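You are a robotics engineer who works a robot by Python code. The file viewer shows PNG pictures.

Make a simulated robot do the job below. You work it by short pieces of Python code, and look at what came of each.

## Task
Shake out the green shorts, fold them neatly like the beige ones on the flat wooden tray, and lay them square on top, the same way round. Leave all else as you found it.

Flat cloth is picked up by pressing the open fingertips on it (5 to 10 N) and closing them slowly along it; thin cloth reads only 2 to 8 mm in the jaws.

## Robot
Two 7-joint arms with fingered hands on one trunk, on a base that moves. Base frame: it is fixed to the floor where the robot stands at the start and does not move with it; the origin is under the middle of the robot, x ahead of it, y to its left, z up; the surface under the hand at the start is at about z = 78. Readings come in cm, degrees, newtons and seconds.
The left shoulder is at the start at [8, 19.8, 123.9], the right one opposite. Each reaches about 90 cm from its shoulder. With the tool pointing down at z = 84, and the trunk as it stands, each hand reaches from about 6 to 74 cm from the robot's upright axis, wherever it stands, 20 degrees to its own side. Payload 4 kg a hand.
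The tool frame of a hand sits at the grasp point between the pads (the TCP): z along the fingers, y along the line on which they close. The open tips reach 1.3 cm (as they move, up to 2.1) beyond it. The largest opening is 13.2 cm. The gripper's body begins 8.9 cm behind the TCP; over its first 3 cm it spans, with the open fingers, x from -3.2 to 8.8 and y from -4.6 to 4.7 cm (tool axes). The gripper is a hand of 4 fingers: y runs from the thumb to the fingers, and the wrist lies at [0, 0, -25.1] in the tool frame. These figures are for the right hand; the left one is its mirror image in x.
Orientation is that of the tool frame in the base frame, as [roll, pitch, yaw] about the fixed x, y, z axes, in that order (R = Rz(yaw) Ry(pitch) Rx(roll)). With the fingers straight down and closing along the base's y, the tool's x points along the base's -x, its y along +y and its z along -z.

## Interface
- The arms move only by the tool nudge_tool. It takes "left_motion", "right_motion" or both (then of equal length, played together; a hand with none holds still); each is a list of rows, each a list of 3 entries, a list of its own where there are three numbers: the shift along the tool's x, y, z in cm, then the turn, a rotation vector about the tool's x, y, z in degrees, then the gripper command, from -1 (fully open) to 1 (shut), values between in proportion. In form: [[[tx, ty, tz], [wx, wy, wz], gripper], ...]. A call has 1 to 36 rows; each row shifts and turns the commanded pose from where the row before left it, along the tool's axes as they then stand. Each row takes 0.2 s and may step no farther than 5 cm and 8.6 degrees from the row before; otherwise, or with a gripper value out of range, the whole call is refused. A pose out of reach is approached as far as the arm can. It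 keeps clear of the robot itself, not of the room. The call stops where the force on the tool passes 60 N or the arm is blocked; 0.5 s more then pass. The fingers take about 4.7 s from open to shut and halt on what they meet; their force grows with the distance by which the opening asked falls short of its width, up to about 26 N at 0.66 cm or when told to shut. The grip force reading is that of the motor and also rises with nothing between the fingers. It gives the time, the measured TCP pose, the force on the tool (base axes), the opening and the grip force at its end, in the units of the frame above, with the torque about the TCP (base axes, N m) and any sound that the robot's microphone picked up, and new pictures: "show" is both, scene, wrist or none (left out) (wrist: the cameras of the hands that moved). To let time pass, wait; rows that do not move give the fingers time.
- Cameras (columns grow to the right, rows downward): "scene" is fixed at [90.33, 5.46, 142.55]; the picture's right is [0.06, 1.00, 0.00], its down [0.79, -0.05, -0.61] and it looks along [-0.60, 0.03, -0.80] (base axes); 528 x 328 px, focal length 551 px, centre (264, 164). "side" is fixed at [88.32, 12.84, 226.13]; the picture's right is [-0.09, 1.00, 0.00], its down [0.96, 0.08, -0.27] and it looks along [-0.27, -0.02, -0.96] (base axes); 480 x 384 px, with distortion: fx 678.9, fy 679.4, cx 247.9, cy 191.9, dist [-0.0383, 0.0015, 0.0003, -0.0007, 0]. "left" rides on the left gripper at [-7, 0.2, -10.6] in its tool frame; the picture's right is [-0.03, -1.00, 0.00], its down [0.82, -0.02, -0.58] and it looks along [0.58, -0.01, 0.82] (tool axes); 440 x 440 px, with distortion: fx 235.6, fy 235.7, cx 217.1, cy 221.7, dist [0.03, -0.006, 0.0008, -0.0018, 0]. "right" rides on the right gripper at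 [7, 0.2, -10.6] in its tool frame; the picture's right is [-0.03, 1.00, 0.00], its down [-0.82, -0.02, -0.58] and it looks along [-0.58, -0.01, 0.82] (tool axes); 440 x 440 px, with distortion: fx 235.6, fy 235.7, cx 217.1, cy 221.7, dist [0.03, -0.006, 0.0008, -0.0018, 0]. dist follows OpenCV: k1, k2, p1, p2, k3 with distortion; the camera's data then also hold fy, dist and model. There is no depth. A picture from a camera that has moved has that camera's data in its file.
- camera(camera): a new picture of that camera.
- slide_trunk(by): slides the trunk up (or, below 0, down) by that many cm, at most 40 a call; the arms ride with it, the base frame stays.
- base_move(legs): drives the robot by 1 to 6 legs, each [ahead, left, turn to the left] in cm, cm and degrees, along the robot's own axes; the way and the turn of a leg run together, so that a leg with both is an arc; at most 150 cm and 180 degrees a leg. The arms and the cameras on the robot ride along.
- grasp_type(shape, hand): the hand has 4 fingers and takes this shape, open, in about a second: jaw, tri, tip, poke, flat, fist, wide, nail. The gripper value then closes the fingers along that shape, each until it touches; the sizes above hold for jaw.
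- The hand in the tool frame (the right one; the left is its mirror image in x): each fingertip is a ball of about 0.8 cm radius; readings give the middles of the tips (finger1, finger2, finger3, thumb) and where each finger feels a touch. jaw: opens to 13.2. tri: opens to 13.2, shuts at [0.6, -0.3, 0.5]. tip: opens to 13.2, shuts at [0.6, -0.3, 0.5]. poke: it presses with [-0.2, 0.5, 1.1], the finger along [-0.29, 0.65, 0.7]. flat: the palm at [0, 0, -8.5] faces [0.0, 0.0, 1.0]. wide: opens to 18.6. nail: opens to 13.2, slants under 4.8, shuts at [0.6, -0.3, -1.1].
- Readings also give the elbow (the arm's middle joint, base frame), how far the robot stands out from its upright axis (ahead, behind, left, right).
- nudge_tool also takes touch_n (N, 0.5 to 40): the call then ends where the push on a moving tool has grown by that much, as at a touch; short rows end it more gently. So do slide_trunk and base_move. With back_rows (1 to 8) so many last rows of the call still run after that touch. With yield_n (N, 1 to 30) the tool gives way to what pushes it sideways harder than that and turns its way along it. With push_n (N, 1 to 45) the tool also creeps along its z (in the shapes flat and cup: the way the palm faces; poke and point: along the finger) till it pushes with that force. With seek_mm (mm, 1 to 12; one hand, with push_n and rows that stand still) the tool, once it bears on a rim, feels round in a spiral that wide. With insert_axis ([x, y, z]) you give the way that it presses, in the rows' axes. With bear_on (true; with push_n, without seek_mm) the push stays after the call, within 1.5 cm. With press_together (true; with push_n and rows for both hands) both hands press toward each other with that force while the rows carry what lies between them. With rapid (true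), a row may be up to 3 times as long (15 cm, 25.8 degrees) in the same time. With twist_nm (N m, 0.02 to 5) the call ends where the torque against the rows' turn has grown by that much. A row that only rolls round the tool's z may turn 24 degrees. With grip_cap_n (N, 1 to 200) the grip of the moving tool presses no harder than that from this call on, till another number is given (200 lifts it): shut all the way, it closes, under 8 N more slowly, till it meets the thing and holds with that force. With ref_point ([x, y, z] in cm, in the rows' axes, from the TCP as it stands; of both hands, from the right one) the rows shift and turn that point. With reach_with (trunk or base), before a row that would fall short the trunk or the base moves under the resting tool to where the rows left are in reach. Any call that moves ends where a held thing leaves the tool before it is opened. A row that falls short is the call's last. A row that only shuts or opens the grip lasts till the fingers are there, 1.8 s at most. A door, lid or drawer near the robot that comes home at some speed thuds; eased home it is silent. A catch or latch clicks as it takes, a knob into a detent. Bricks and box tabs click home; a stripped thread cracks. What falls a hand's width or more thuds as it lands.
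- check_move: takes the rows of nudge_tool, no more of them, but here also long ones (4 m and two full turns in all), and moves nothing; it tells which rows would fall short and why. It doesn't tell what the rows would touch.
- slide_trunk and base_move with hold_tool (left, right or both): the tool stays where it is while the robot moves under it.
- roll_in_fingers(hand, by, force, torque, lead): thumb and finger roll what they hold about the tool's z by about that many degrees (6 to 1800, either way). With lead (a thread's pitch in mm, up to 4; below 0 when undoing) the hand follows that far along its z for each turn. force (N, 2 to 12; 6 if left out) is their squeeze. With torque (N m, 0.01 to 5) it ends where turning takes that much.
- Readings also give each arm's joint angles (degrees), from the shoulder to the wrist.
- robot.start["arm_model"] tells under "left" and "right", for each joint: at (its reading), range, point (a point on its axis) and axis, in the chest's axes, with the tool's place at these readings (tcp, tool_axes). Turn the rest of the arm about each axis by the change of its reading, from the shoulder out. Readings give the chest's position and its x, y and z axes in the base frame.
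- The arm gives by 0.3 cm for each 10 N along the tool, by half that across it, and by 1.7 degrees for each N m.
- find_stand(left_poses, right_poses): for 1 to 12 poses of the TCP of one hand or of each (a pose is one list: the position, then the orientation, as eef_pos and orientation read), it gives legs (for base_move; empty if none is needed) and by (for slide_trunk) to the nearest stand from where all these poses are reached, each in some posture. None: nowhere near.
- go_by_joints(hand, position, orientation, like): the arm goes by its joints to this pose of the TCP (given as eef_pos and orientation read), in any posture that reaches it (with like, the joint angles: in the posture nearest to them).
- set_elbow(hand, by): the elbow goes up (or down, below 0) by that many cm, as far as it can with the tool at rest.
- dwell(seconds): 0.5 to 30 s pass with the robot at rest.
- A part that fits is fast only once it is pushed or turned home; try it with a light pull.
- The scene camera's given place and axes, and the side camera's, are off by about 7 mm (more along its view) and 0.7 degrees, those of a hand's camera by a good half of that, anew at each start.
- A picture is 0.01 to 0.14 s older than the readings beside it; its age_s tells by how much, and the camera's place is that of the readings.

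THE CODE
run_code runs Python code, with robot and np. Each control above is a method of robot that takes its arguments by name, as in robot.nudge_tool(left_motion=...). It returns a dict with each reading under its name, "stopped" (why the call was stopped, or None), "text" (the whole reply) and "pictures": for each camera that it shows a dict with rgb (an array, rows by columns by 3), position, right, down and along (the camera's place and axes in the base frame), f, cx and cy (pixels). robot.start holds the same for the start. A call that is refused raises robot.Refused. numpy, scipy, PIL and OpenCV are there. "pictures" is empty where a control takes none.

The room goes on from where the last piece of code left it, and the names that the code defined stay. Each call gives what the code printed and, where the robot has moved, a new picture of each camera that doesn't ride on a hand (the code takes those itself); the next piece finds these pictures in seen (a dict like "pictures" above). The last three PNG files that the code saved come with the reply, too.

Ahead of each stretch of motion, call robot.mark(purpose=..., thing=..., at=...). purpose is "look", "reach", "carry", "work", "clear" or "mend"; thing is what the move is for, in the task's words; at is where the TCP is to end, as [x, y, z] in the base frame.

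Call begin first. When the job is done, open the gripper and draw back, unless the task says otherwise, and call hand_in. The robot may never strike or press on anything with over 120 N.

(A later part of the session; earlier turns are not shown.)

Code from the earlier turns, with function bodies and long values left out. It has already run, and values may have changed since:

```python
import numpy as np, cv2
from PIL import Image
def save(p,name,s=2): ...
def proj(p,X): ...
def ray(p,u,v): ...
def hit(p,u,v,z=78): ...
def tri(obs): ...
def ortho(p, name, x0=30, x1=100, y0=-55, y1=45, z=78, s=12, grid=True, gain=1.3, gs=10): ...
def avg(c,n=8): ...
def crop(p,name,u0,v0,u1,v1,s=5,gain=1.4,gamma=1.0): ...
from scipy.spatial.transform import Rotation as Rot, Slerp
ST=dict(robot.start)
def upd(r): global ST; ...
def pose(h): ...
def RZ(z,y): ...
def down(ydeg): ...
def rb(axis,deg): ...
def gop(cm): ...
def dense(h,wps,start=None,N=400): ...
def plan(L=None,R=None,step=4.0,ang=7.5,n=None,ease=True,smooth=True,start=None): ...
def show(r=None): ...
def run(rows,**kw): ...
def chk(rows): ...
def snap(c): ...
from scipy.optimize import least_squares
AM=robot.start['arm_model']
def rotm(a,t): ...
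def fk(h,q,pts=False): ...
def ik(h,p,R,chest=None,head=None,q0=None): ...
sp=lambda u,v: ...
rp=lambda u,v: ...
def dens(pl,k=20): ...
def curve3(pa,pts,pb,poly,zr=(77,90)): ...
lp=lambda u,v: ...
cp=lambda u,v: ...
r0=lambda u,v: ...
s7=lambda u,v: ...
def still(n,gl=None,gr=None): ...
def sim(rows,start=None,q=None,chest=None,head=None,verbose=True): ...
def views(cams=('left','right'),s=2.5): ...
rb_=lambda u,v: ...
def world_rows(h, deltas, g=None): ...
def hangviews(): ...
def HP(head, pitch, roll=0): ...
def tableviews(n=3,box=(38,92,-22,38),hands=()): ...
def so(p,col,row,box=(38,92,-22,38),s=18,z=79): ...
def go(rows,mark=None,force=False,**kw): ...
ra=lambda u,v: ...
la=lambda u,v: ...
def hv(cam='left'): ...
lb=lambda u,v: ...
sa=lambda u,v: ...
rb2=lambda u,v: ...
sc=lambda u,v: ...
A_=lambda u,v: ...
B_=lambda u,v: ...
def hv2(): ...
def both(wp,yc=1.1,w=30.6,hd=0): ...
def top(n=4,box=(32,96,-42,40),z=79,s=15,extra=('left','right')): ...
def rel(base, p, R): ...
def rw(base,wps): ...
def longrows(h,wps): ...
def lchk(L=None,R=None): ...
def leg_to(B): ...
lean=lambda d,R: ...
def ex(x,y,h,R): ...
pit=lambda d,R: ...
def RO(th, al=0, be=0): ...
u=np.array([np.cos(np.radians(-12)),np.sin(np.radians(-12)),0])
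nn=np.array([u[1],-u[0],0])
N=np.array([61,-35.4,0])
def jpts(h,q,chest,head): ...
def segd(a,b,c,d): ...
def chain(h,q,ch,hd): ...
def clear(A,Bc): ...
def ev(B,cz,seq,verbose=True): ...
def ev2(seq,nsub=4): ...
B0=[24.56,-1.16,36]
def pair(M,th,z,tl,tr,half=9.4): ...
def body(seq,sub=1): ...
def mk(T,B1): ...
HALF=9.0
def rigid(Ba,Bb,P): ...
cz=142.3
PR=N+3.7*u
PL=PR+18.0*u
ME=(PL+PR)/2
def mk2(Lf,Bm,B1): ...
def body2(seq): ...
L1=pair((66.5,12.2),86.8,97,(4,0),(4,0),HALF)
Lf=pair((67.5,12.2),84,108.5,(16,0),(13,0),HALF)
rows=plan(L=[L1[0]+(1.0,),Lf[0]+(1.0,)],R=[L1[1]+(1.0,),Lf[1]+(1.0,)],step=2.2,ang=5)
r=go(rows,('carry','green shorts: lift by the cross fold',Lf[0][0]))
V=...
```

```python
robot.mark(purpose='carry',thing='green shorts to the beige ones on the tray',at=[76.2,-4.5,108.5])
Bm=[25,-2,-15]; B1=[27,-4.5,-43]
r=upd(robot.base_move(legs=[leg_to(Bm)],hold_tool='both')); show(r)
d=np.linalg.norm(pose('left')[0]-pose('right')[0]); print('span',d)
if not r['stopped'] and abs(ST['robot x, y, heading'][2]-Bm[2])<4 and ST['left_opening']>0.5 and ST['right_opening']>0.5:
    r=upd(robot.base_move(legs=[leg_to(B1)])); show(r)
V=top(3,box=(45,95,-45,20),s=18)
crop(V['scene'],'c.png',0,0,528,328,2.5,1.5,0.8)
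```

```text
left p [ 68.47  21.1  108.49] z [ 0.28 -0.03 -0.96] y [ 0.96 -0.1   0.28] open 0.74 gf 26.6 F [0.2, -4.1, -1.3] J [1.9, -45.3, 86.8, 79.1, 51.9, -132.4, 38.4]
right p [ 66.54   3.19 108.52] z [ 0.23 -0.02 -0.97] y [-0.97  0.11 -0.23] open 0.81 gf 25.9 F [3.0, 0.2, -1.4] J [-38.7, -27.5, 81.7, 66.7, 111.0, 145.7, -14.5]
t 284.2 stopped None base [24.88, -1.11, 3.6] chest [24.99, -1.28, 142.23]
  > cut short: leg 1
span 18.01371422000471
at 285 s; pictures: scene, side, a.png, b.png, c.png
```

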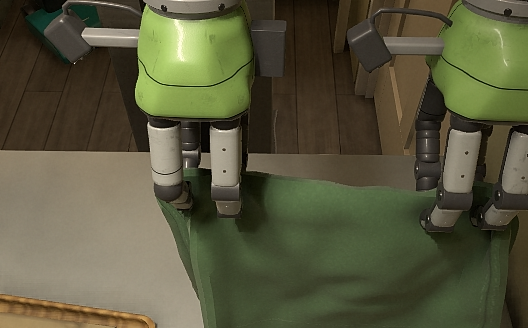

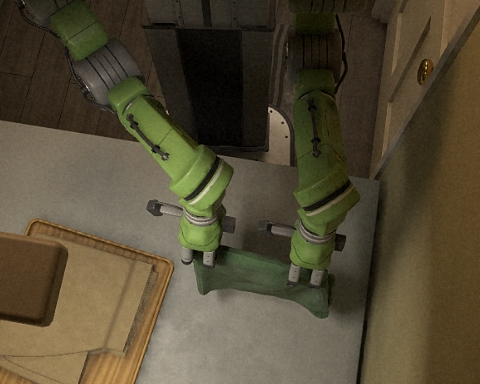

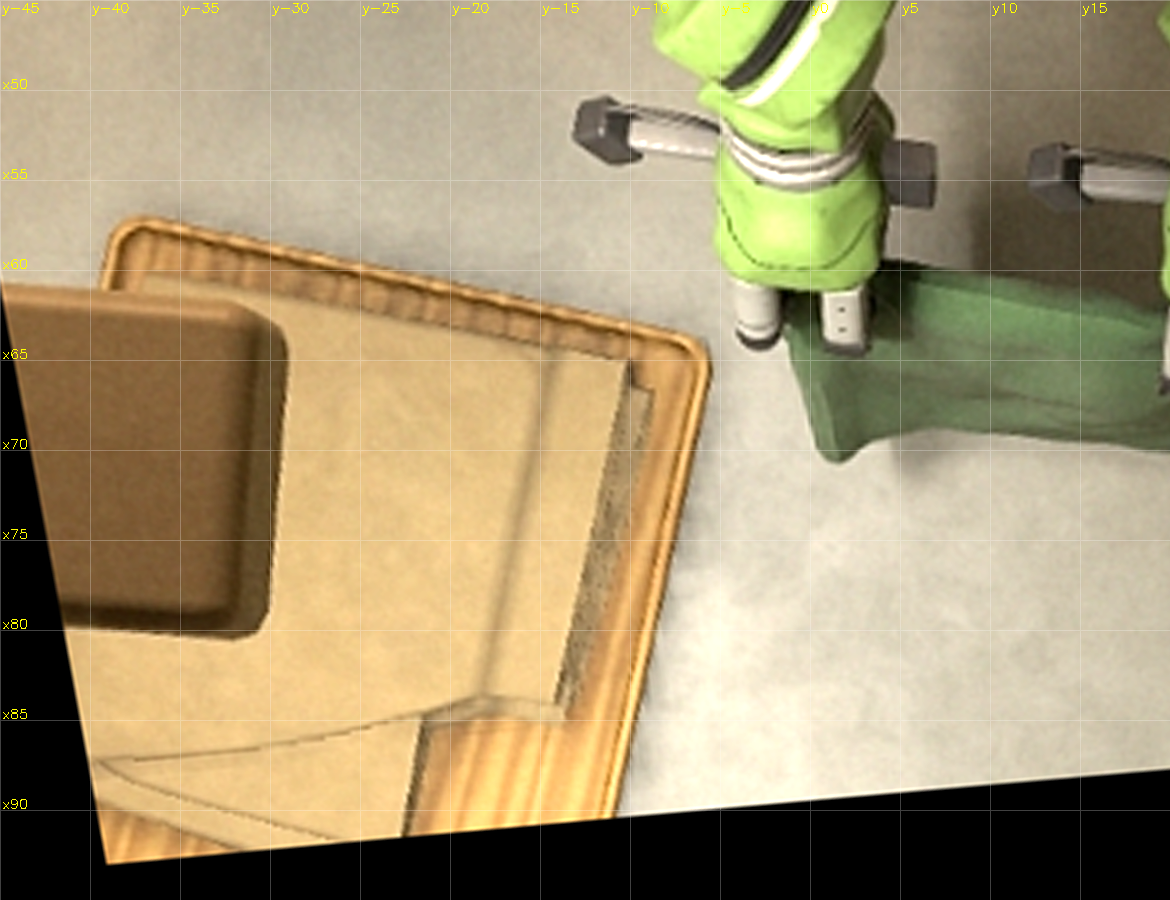

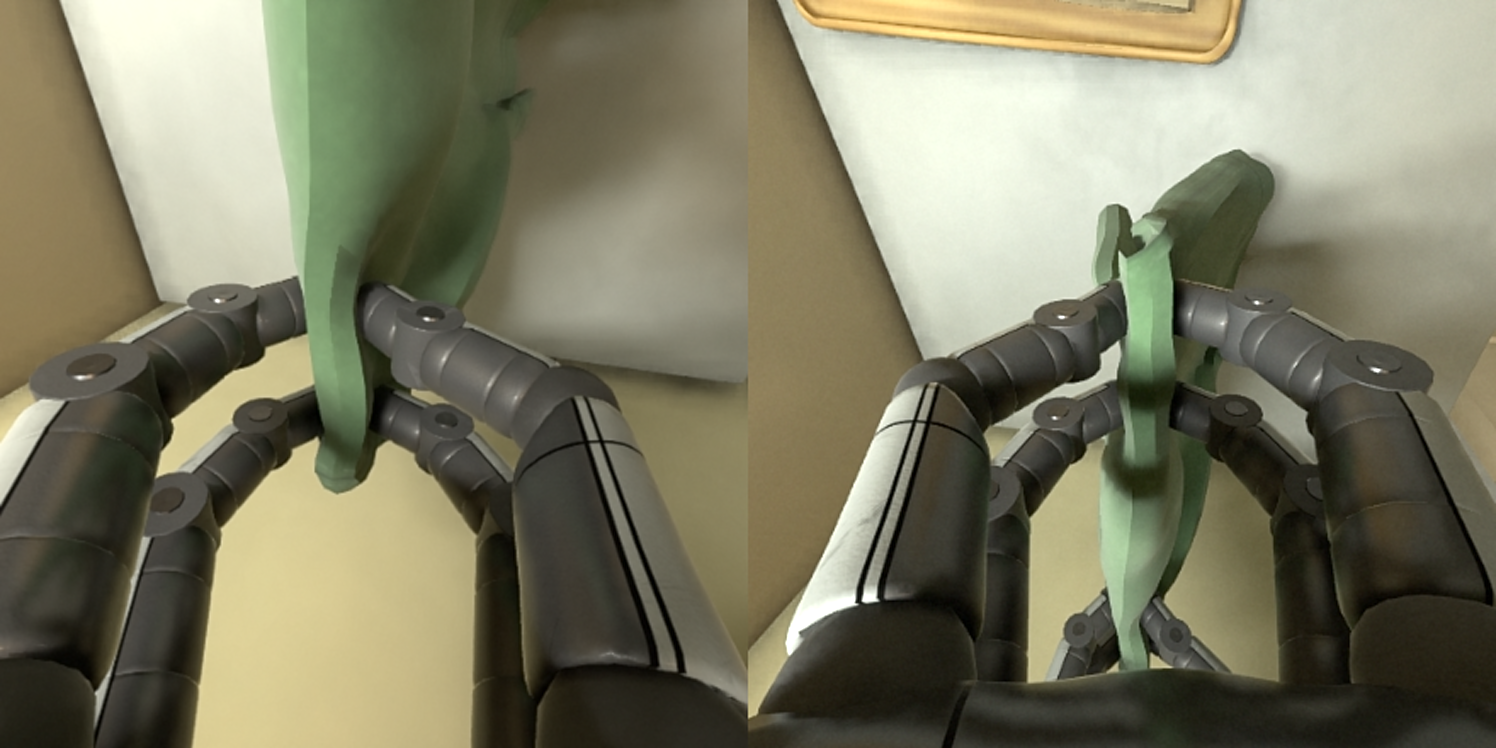

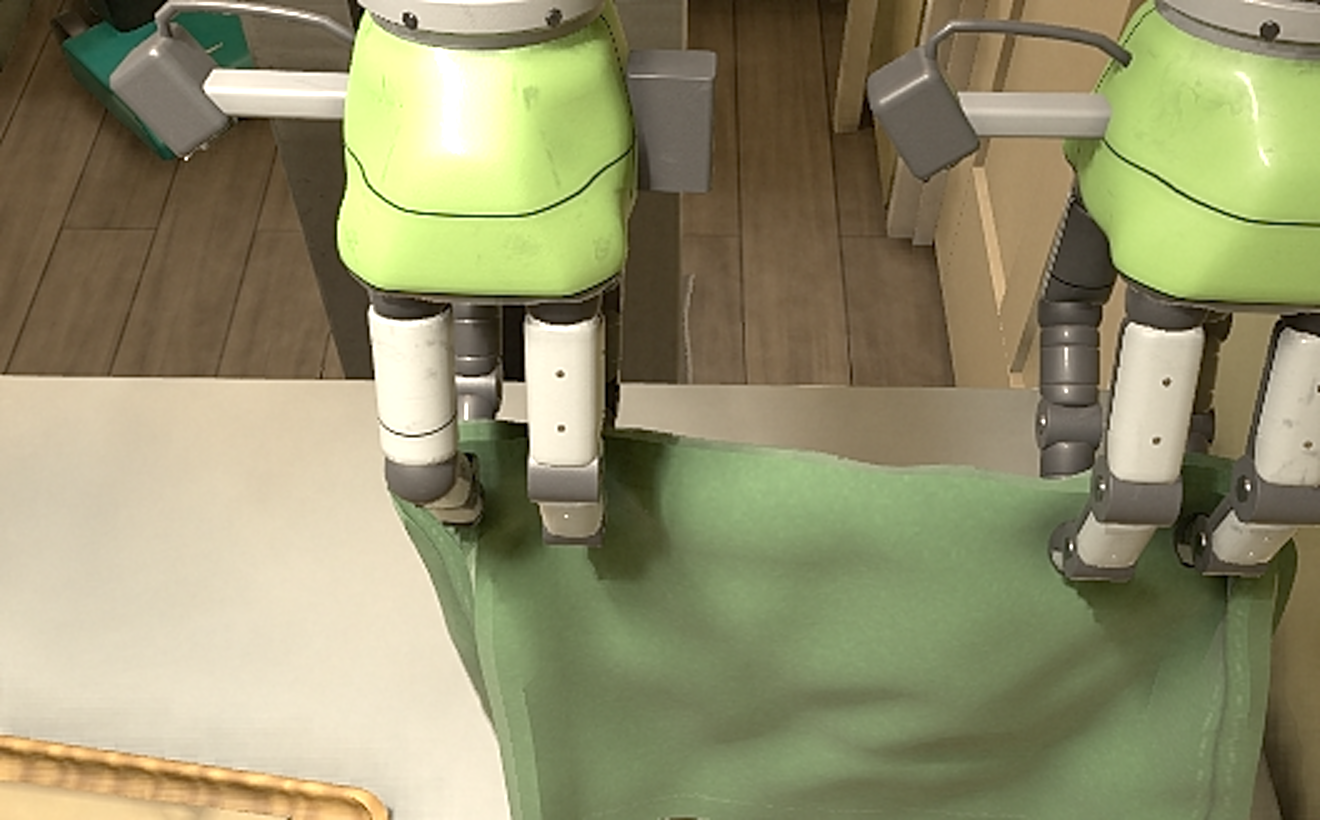

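```python
print(r['text'])
Bn=ST['robot x, y, heading']; Lf=(pose('left'),pose('right'))
for hd in (0,-5,-10,-15):
    b=[25,-1.5,hd]
    print(hd,lchk([rel(b,*Lf[0])],[rel(b,*Lf[1])]))
```

```text
time_s: 284.2
left_eef_pos: [68.47, 21.1, 108.49]
left_orientation: [163.9, 0.1, 84.1]
left_wrist_force: [0.2, -4.1, -1.3]
left_wrist_torque: [0.38, 0.19, 0.24]
left_opening: 0.74
left_grasp_force: 26.6
left_shape: jaw
left_fingertips: [[-1.78, 1.41, 0.49], [1.77, 0.87, 0.35], [1.75, -1.01, 0.28], [-1.73, -0.58, 0.38]]
left_joint angles: [1.9, -45.3, 86.8, 79.1, 51.9, -132.4, 38.4]
left_elbow: [33.4, 19.0, 120.2]
right_eef_pos: [66.54, 3.19, 108.52]
right_orientation: [-166.8, 0.0, -96.2]
right_wrist_force: [3.0, 0.2, -1.4]
right_wrist_torque: [0.26, 0.57, 0.16]
right_opening: 0.81
right_grasp_force: 25.9
right_shape: jaw
right_fingertips: [[1.81, 1.3, 0.29], [-1.8, 1.27, 0.42], [-1.79, -0.66, 0.48], [1.76, -0.45, 0.28]]
right_joint angles: [-38.7, -27.5, 81.7, 66.7, 111.0, 145.7, -14.5]
right_elbow: [39.9, -15.2, 120.4]
trunk travel left (down, up): [-83.2, 0.8]
robot x, y, heading: [24.88, -1.11, 3.6]
stands out: [50.0, 28.0, 28.0, 33.0]
chest position: [24.99, -1.28, 142.23]
chest axes: [[0.9979, 0.0642, -0.0015], [-0.0642, 0.9979, -0.0005], [0.0015, 0.0006, 1.0]]
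cut short: leg 1
0 every row is in reach
-5 every row is in reach
-10 every row is in reach
-15 every row is in reach
at 285 s; pictures: scene, side
```

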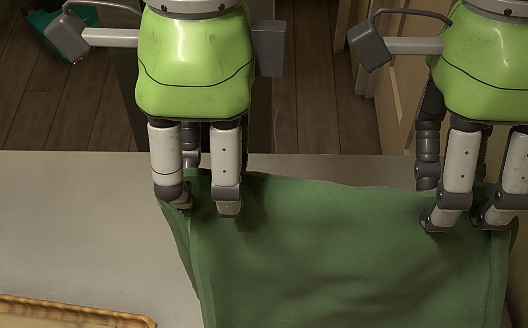

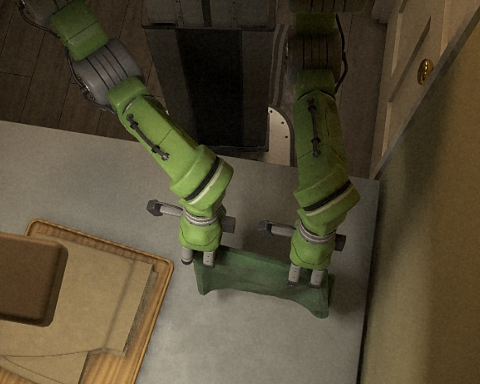

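```python
def mk3(B1):
    return [('hang0',B1+[cz],rigid(Bn,B1,Lf[0]),rigid(Bn,B1,Lf[1])),
     ('swing',B1+[cz],*pair((74,-16),16,108.5,(22,10),(3,11),HALF)),
     ('hang',B1+[cz],*pair(ME-26.2*nn,-12,108,(27,20),(-8,22),HALF)),
     ('touch',B1+[138],*pair(ME-25*nn,-12,104,(27,20),(-8,22),HALF)),
     ('mid',B1+[138],*pair(ME-13*nn,-12,95,(14,10),(-5,12),HALF)),
     ('end',B1+[138],*pair(ME-2*nn,-12,85,(0,0),(0,0),HALF)),
     ('end2',B1+[138],*pair(ME-1*nn,-12,84.5,(-15,6),(-15,4),HALF))]
for B1 in ([27.5,-4.5,-39],[27.5,-5.5,-43]):
    S=mk3(B1); ev2(S); print(S[0][2][0].round(1),S[0][3][0].round(1))
    Ls,Rs=body2(S); print(lchk(Ls,Rs))
```

```text
hang0  err0.0 clr5.8 cam29 qL[2, -45, 86, 79, 52, -132, 39] qR[-38, -27, 81, 67, 111, 145, -15] wL[70.0, -12.0, 133.0] maxyL13
swing  err0.0 clr6.5 cam21 qL[18, -33, 74, 82, 56, -126, -2] qR[-48, -11, 65, 70, 117, 149, 21] wL[76.0, -6.0, 131.0] maxyL9
hang   err0.0 clr2.1 cam18 qL[26, -21, 63, 77, 66, -120, -35] qR[-58, 1, 43, 82, 128, 130, 73] wL[81.0, -2.0, 129.0] maxyL7
touch  err0.0 clr2.2 cam22 qL[25, -20, 64, 77, 65, -120, -34] qR[-56, -1, 44, 83, 128, 131, 71] wL[81.0, -3.0, 125.0] maxyL7
mid    err0.0 clr3.3 cam36 qL[3, -2, 51, 59, 46, -114, -25] qR[-40, -4, 40, 79, 136, 128, 58] wL[82.0, -20.0, 119.0] maxyL6
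end    err0.0 clr1.0 cam55 qL[-11, 46, 9, 23, 28, -94, -24] qR[-27, 5, 30, 63, 139, 121, 49] wL[83.0, -38.0, 110.0] maxyL6
end2   err1.3 clr1.5 cam60 qL[-18, 64, -12, 19, 11, -90, -15] qR[-17, 4, 28, 65, 157, 117, 43] wL[77.0, -43.0, 109.0] maxyL6
[ 74.6 -17.7 108.5] [ 61.1 -29.5 108.5]
left hand would fall short: row 6 (row 6: the arm is stretched; short by 0.8 cm and 8.0 degrees; the last pose is in reach with the trunk moved by -35.0 cm; with reach_with the robot looks for a place from which the rows are in reach)
hang0  err0.0 clr5.6 cam32 qL[2, -45, 86, 79, 52, -132, 39] qR[-38, -27, 81, 67, 111, 146, -15] wL[69.0, -16.0, 133.0] maxyL11
swing  err0.0 clr6.0 cam21 qL[25, -36, 74, 85, 58, -128, -4] qR[-52, -7, 63, 68, 118, 148, 22] wL[76.0, -6.0, 131.0] maxyL7
hang   err0.0 clr1.0 cam18 qL[34, -23, 64, 80, 69, -122, -36] qR[-62, 4, 42, 79, 130, 128, 74] wL[81.0, -2.0, 129.0] maxyL5
touch  err0.0 clr1.2 cam22 qL[32, -23, 64, 80, 68, -122, -35] qR[-60, 2, 43, 80, 129, 129, 73] wL[81.0, -3.0, 125.0] maxyL5
mid    err0.0 clr2.3 cam36 qL[9, -7, 53, 63, 48, -116, -26] qR[-44, -1, 39, 77, 137, 127, 59] wL[82.0, -20.0, 119.0] maxyL5
end    err0.0 clr0.5 cam55 qL[-6, 33, 21, 29, 31, -101, -22] qR[-32, 8, 29, 60, 140, 119, 50] wL[83.0, -38.0, 110.0] maxyL4
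end2   err0.1 clr0.9 cam62 qL[-14, 63, -12, 19, 12, -91, -15] qR[-22, 7, 26, 63, 157, 115, 45] wL[78.0, -45.0, 109.0] maxyL4
[ 73.6 -21.9 108.5] [ 59.2 -32.8 108.5]
every row is in reach
at 285 s; pictures: scene, side
```

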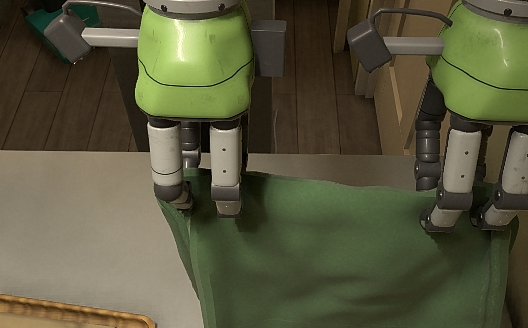

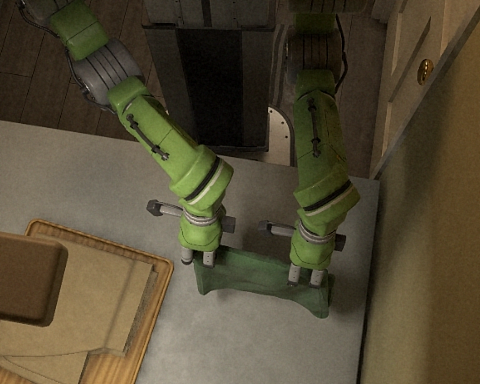

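```python
B1=[28,-5,-41]
robot.mark(purpose='carry',thing='green shorts to the beige ones on the tray',at=[74.5,-19.8,108.5])
r=upd(robot.base_move(legs=[leg_to(B1)])); show(r)
V=top(2,box=(45,95,-45,20),s=18)
crop(V['scene'],'c.png',0,0,528,328,2.5,1.5,0.8)
```

```text
left p [ 74.85 -19.99 108.48] z [ 0.17 -0.22 -0.96] y [ 0.61 -0.74  0.28] open 0.74 gf 25.6 F [-1.2, -4.1, -1.3] J [1.9, -45.3, 86.8, 79.2, 51.8, -132.3, 38.5]
right p [ 60.83 -31.34 108.54] z [ 0.15 -0.18 -0.97] y [-0.61  0.76 -0.23] open 0.79 gf 25.8 F [3.3, -0.6, -0.3] J [-38.7, -27.5, 81.7, 66.8, 111.1, 145.7, -14.5]
t 288.1 stopped None base [27.91, -5.3, -41.4] chest [28.24, -5.21, 142.23]
at 289 s; pictures: scene, side, a.png, b.png, c.png
```

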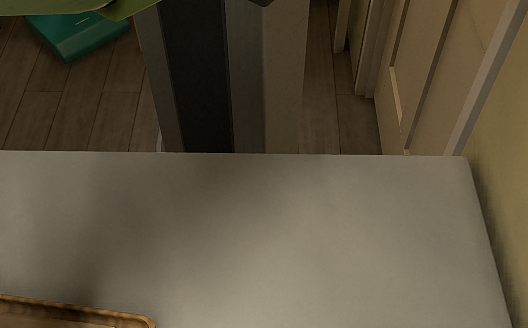

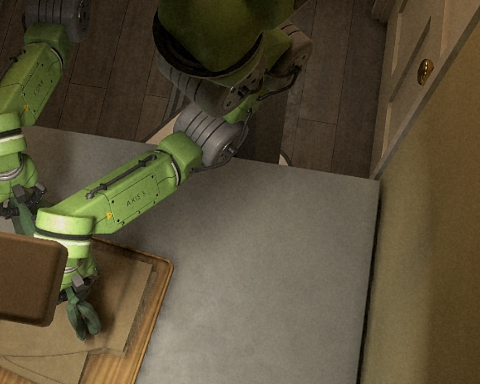

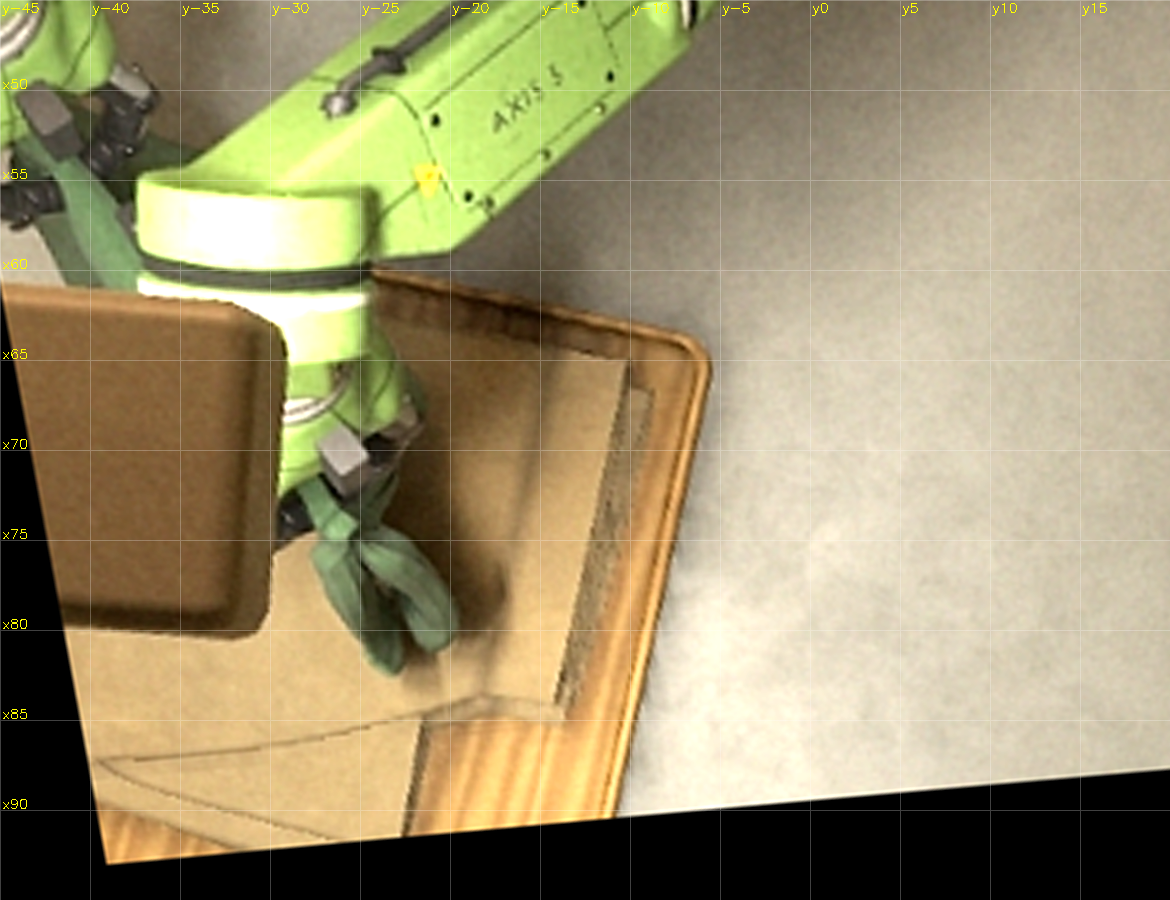

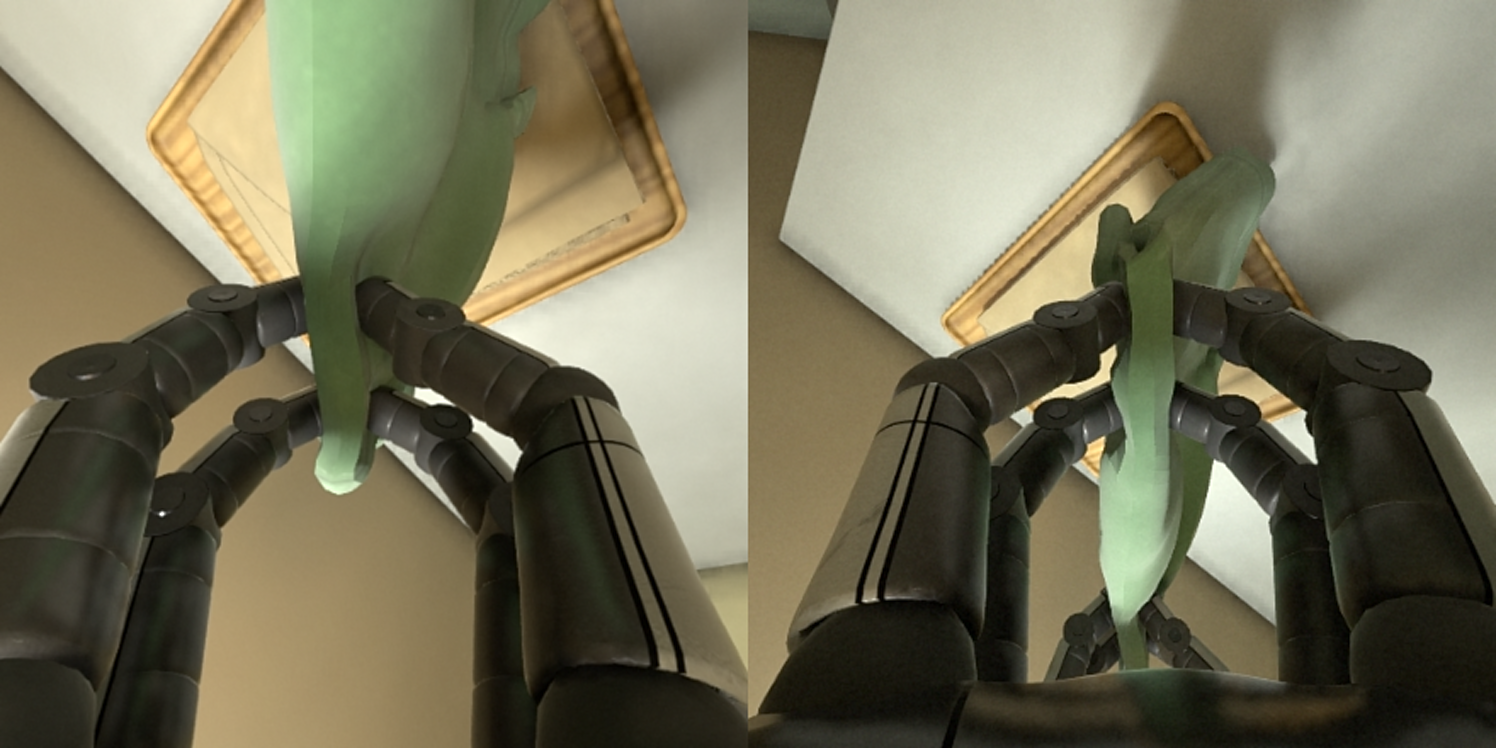

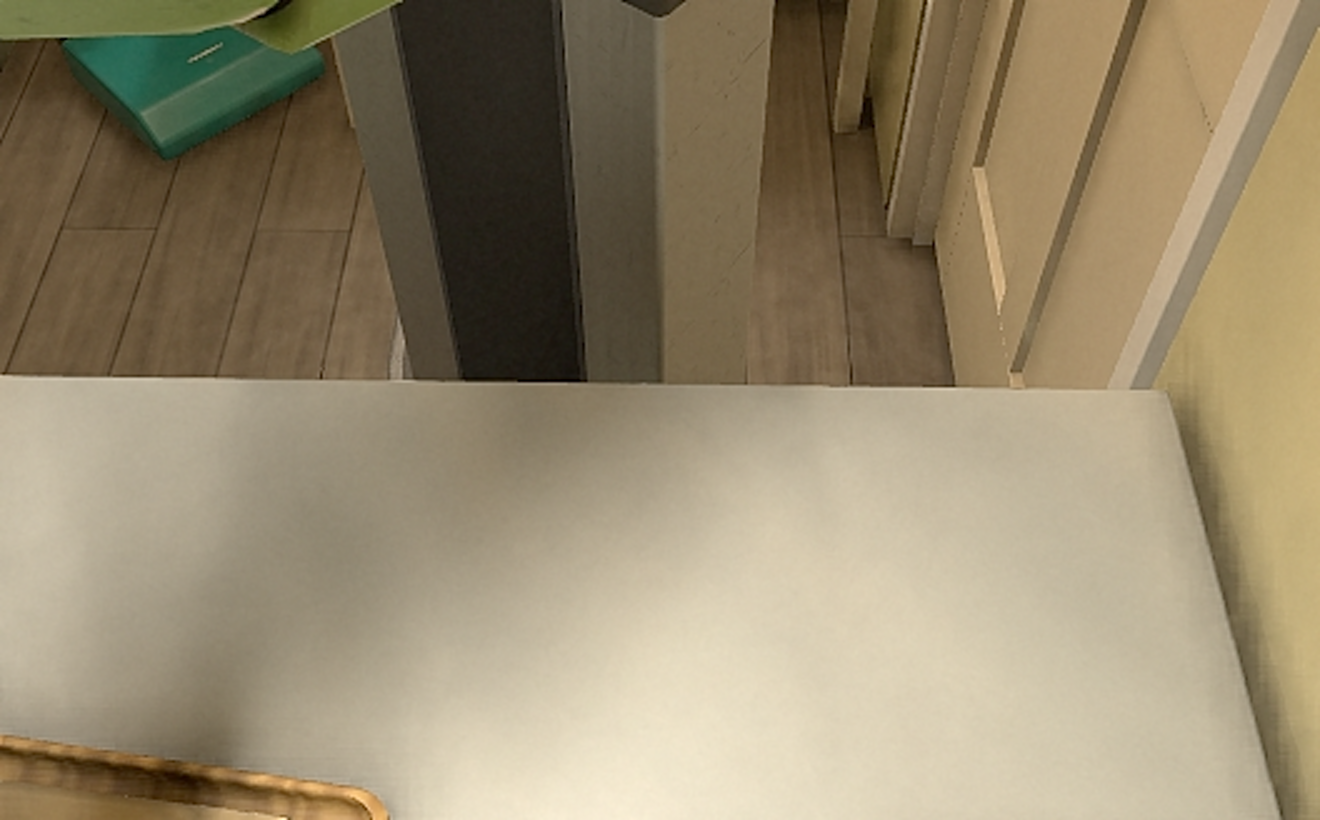

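```python
def drawm(im,x0,y0,s,pts,col=(255,0,0)):
    P=np.array([[(p[1]-y0)*s,(p[0]-x0)*s] for p in pts]).round().astype(np.int32)
    cv2.polylines(im,[P],True,col,1); return im
BEI=[(65.2,-9.6),(84,-13.5),(83.7,-17.5),(84.6,-21),(87.5,-41),(61,-35.4)]
ims=[drawm(ortho(V[c],None,54,98,-48,-2,z=81.7,s=16,gain=1.4,gs=5),54,-48,16,BEI) for c in ('left','right')]
Image.fromarray(np.hstack(ims)).save('a.png')
```

```text
at 289 s; pictures: a.png
```

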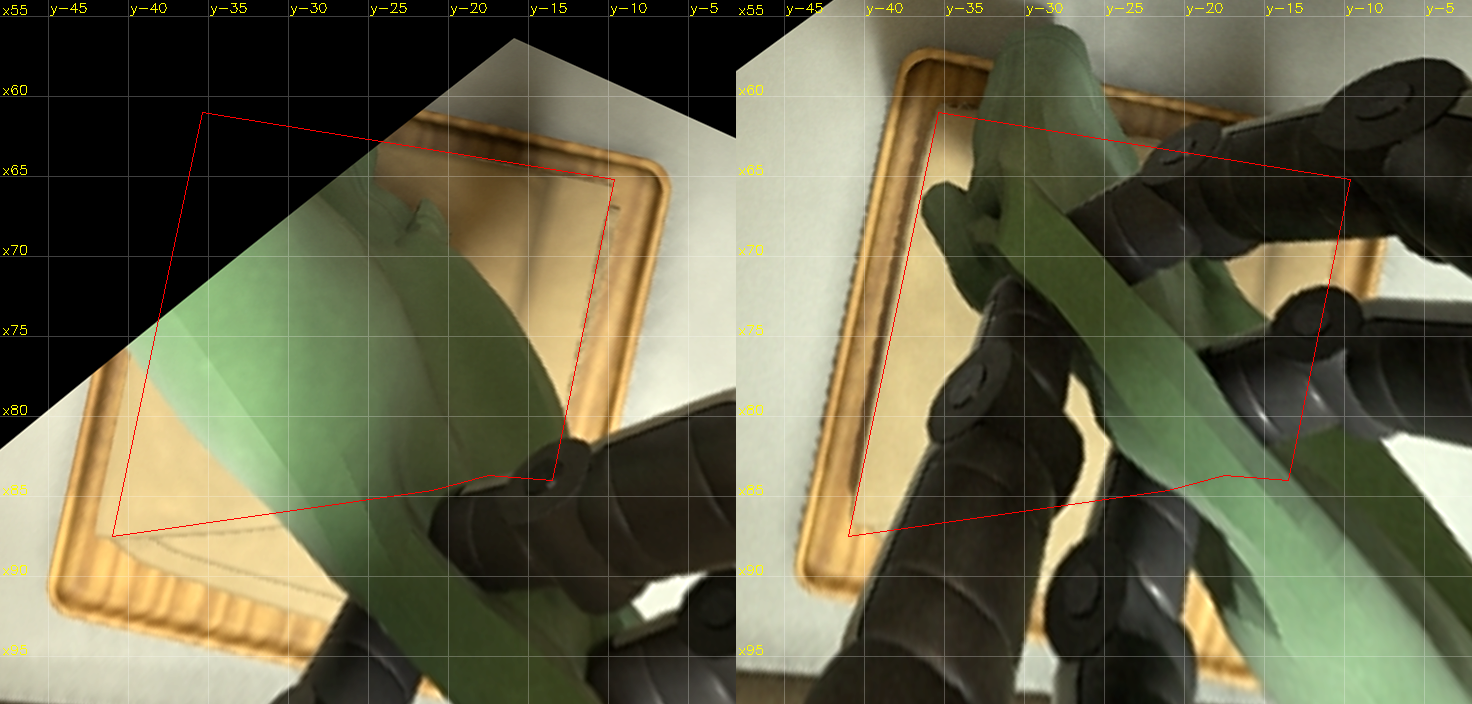

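```python
N=np.array([60.8,-35.5,0]); PR=N+4.1*u; PL=PR+18.0*u; ME=(PL+PR)/2
def LP(off,z,tl,tr,du=0): return pair(ME-off*nn+du*u,-12,z,tl,tr,HALF)
W1=pair((74,-17.5),14,108.8,(22,10),(3,11),HALF)
W2=LP(25.7,108.5,(26,19),(-6,21))
Bn=ST['robot x, y, heading']
S=[('swing',Bn+[cz],*W1),('hang',Bn+[cz],*W2),('touch',Bn+[139.3],*LP(25.7,105.5,(26,19),(-6,21))),
   ('a',Bn+[139.3],*LP(19,99.5,(20,14),(-6,16))),('b',Bn+[139.3],*LP(14.5,98,(14,10),(-8,12))),('c',Bn+[139.3],*LP(7,89,(0,4),(-10,5))),('end',Bn+[139.3],*LP(3.4,84.3,(-12,2),(-15,2)))]
ev2(S); Ls,Rs=body2(S); print(lchk(Ls,Rs))
rows=plan(L=[W1[0]+(1.0,),W2[0]+(1.0,)],R=[W1[1]+(1.0,),W2[1]+(1.0,)],step=2.2,ang=4.5)
print(len(rows['left_motion']))
# span along the planned rows
def trace(rows,h):
    p,R=pose(h); o=[]
    for w in rows[h+'_motion']:
        p=p+R.apply(w[0]); R=R*Rot.from_rotvec(np.radians(w[1])); o.append(p)
    return np.array(o)
print(np.linalg.norm(trace(rows,'left')-trace(rows,'right'),axis=1).round(1))
```

```text
swing  err0.0 clr6.3 cam22 qL[20, -34, 75, 83, 57, -127, -3] qR[-50, -10, 65, 70, 117, 150, 22] wL[76.0, -7.0, 132.0] maxyL8
hang   err0.0 clr1.1 cam17 qL[30, -22, 66, 78, 68, -124, -34] qR[-60, 3, 44, 79, 125, 133, 70] wL[82.0, -3.0, 130.0] maxyL6
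touch  err0.0 clr1.1 cam20 qL[30, -22, 66, 78, 68, -124, -34] qR[-60, 3, 44, 79, 125, 133, 70] wL[82.0, -3.0, 127.0] maxyL6
a      err0.0 clr1.7 cam28 qL[17, -15, 58, 71, 55, -117, -31] qR[-51, -1, 40, 81, 134, 128, 66] wL[82.0, -12.0, 122.0] maxyL6
b      err0.0 clr3.0 cam33 qL[8, -7, 56, 63, 50, -119, -25] qR[-43, -2, 40, 79, 138, 131, 59] wL[82.0, -19.0, 122.0] maxyL5
c      err0.0 clr3.2 cam48 qL[-5, 17, 35, 40, 33, -109, -20] qR[-31, 2, 31, 70, 149, 121, 52] wL[82.0, -33.0, 114.0] maxyL4
end    err0.2 clr3.0 cam58 qL[-12, 62, -12, 19, 16, -90, -19] qR[-23, 8, 24, 62, 158, 114, 48] wL[81.0, -41.0, 109.0] maxyL4
every row is in reach
15
[18.  18.  18.1 18.1 18.1 18.1 18.  17.9 17.9 17.9 17.9 18.  18.  18.
 18. ]
at 289 s; pictures: scene, side
```

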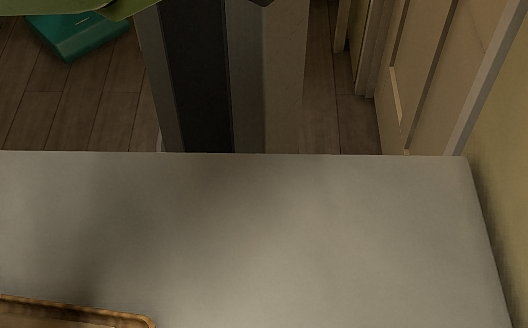

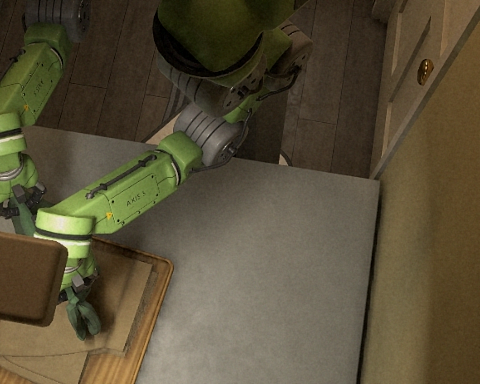

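```python
r=go(rows,('carry','green shorts over the beige waistband',W2[0][0]))
if r:
    robot.dwell(seconds=0.8)
    V=top(3,box=(54,98,-45,10),s=18)
    crop(V['scene'],'c.png',0,0,528,328,2.5,1.5,0.8)
```

```text
left p [ 77.73 -18.01 108.66] z [ 0.21 -0.25 -0.95] y [ 0.49 -0.81  0.32] open 0.74 gf 26.3 F [-0.7, -2.8, -1.8] J [8.7, -41.3, 81.4, 83.2, 54.5, -132.6, 24.9]
right p [ 62.23 -26.99 108.65] z [ 0.15 -0.12 -0.98] y [-0.5   0.85 -0.18] open 0.79 gf 26.0 F [3.1, -1.5, -2.5] J [-43.4, -23.0, 79.7, 65.3, 111.1, 148.9, -3.1]
t 290.4 stopped stopped in row 5 (right hand): the arm was blocked; the commanded pose is now the measured one base [27.91, -5.3, -41.4] chest [28.14, -5.31, 141.92]
  > left joints allow a turn about the tool's z of: [220.0, -10.0]
  > right joints allow a turn about the tool's z of: [190.0, -180.0]
  > the left upper arm leant on something, up to 41 N
  > hardest press of base, trunk or arm so far: 39 N
  > stops so far: 1
  > stopped in row 5 (right hand): the arm was blocked; the commanded pose is now the measured one
at 293 s; hardest press of base, trunk or arm so far: 39 N; pictures: scene, side, a.png, b.png, c.png
```

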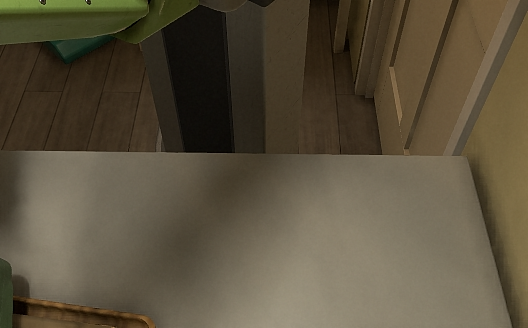

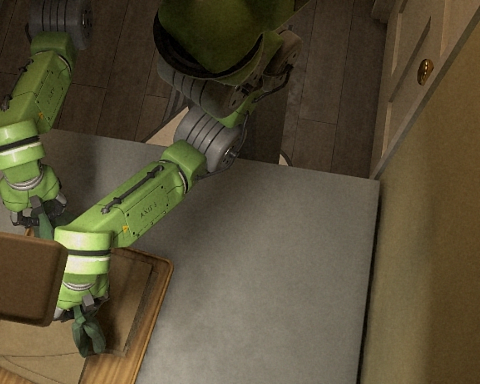

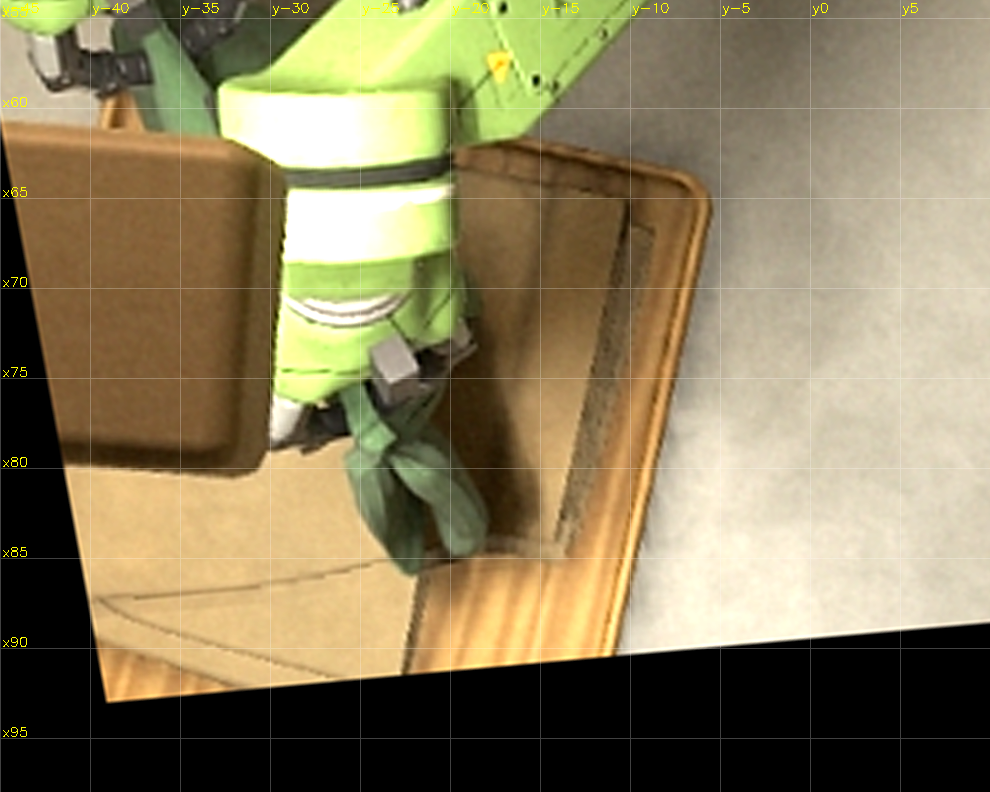

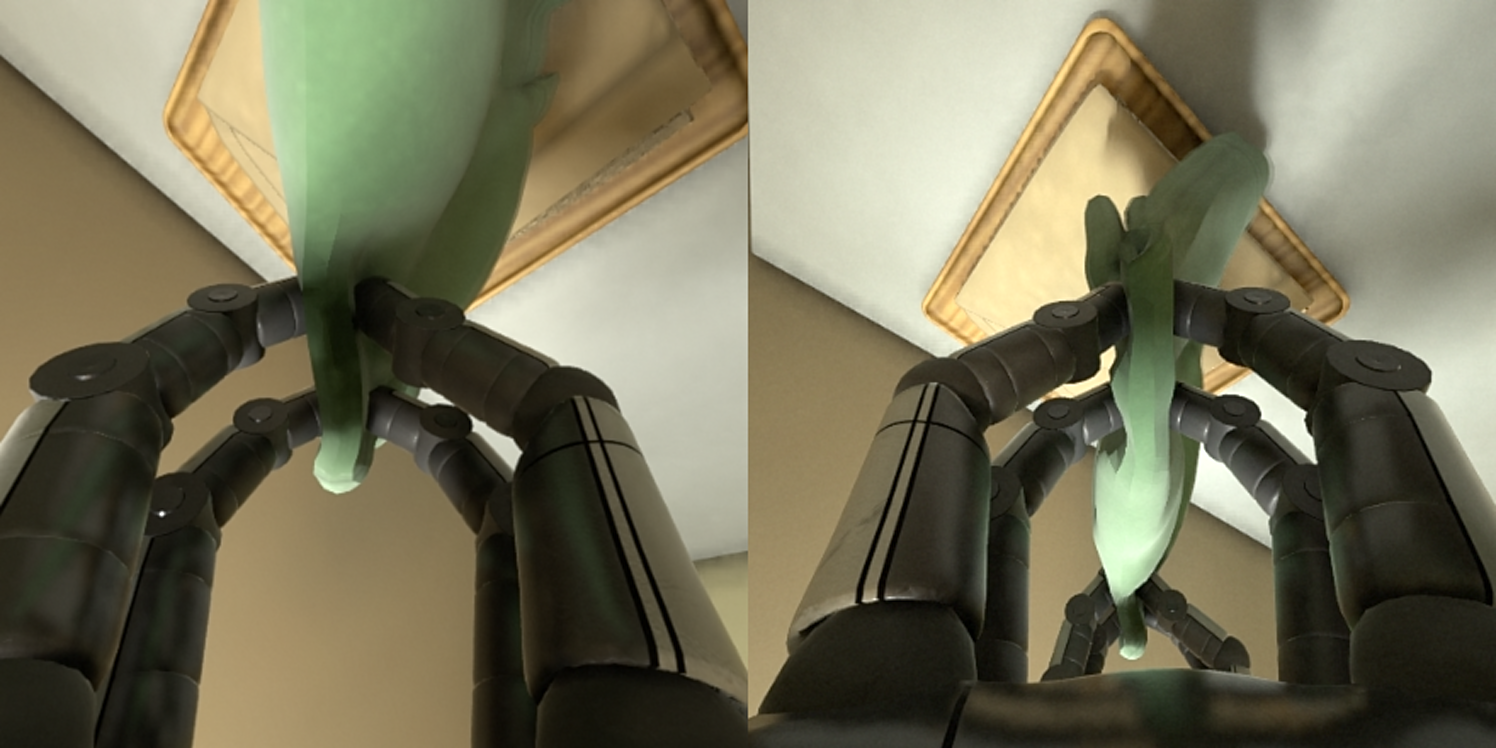

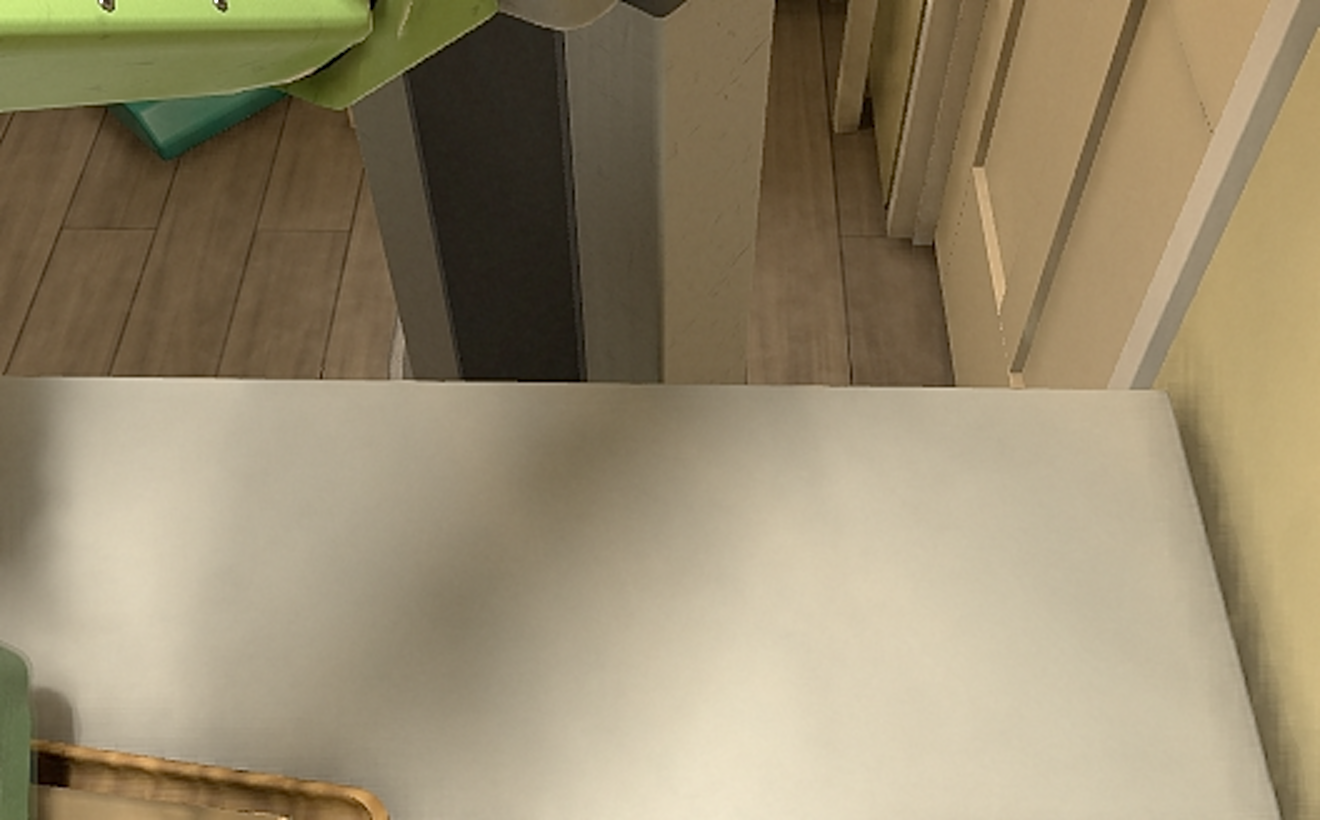

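```python
crop(V['side'],'a.png',130,0,340,180,6,2.4,0.8)
crop(V['scene'],'b.png',100,0,340,80,6,2.2,0.8)
ch=np.array(ST['chest position']); hd=ST['robot x, y, heading'][2]
q=np.array(ST['left_joint angles']); a,b,J=fk('left',q,True)
print('chest frame',J.round(1)); print('world',jpts('left',q,ch,hd).round(1)); print(ST['left_elbow'])
print('start',fk('left',AM['left']['at'],True)[2][2].round(1))
def ikJ2(h,p,R,j2,q0,chest=None,head=None):
    chest=np.array(ST['chest position'] if chest is None else chest,float); head=ST['robot x, y, heading'][2] if head is None else head
    C=rotm([0,0,1],np.radians(head)); pc=C.T@(np.array(p,float)-chest); Rc=C.T@R.as_matrix(); rg=np.array(AM[h]['range'])
    def f(q):
        a,b=fk(h,q); return np.concatenate([a-pc,np.degrees(Rot.from_matrix(b@Rc.T).as_rotvec())*0.5,[0.05*(q[1]-j2)]])
    s=least_squares(f,np.clip(q0,rg[:,0]+.01,rg[:,1]-.01),bounds=(rg[:,0],rg[:,1])); return s.x,np.linalg.norm(f(s.x)[:6])
for nm,P in (('now',pose('left')),('W1',W1[0]),('W2',W2[0])):
    qq=q.copy()
    for j2 in (-40,-30,-20,-10,0):
        qq,e=ikJ2('left',P[0],P[1],j2,qq); J=fk('left',qq,True)[2]
        print(nm,qq.round(0),round(e,1),'J3pt',J[2].round(1),'J4pt',J[3].round(1))
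```

```text
chest frame [[  7.8  19.7  10. ]
 [  7.9  19.7   0. ]
 [ -3.1  18.  -12.6]
 [ 10.3  20.1 -23.1]
 [ 20.4  21.6 -20.7]
 [ 37.5  24.3  -9.3]
 [ 39.8  23.9 -16. ]]
world [[ 47.1   4.3 152. ]
 [ 47.1   4.3 141.9]
 [ 37.8  10.3 129.3]
 [ 49.2   2.9 118.8]
 [ 57.7  -2.6 121.2]
 [ 72.3 -11.9 132.6]
 [ 73.8 -13.7 126. ]]
[49.1, 3.1, 118.8]
start [ -4.1  18.4 -11.7]
now [   9.  -40.   79.   84.   55. -134.   26.] 0.0 J3pt [ -2.8  18.  -12.9] J4pt [ 10.5  20.1 -23.5]
now [   9.  -30.   65.   94.   64. -145.   35.] 0.0 J3pt [ -0.4  18.4 -14.5] J4pt [ 12.   20.4 -26.2]
now [   9.  -20.   50.  105.   75. -158.   46.] 0.0 J3pt [  2.2  18.8 -15.8] J4pt [ 13.6  20.6 -28.5]
now [   9.  -16.   44.  108.   81. -164.   52.] 0.1 J3pt [  3.2  19.  -16.1] J4pt [ 14.2  20.7 -29.2]
now [   9.  -16.   43.  109.   81. -164.   52.] 0.2 J3pt [  3.4  19.  -16.2] J4pt [ 14.2  20.7 -29.4]
W1 [  20.  -40.   83.   77.   54. -123.   -6.] 0.0 J3pt [ -2.3  16.1 -12.9] J4pt [ 11.   20.8 -22.6]
W1 [  20.  -30.   68.   89.   61. -133.    2.] 0.0 J3pt [ -0.   16.9 -14.5] J4pt [ 12.4  21.3 -25.5]
W1 [  20.  -20.   53.   99.   68. -143.   10.] 0.0 J3pt [  2.5  17.8 -15.8] J4pt [ 13.9  21.9 -27.9]
W1 [  20.  -10.   37.  110.   77. -153.   20.] 0.0 J3pt [  5.1  18.7 -16.5] J4pt [ 15.3  22.4 -29.9]
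W1 [  20.   -1.   21.  120.   87. -164.   30.] 0.0 J3pt [  7.7  19.7 -16.8] J4pt [ 16.4  22.8 -31.3]
W2 [  29.  -38.   95.   53.   59. -109.  -46.] 0.0 J3pt [ -1.1  14.6 -13.2] J4pt [ 12.9  22.5 -19.3]
W2 [  29.  -30.   80.   67.   64. -117.  -39.] 0.0 J3pt [  0.6  15.6 -14.5] J4pt [ 13.8  23.  -22.6]
W2 [  29.  -20.   62.   82.   70. -127.  -31.] 0.0 J3pt [  2.9  16.9 -15.8] J4pt [ 15.   23.7 -25.9]
W2 [  29.  -10.   44.   94.   76. -135.  -23.] 0.0 J3pt [  5.3  18.3 -16.5] J4pt [ 16.2  24.4 -28.3]
W2 [  29.   -0.   27.  106.   81. -142.  -16.] 0.0 J3pt [  7.9  19.7 -16.8] J4pt [ 17.3  25.  -30.1]
at 293 s; hardest press of base, trunk or arm so far: 39 N; pictures: a.png, b.png
```

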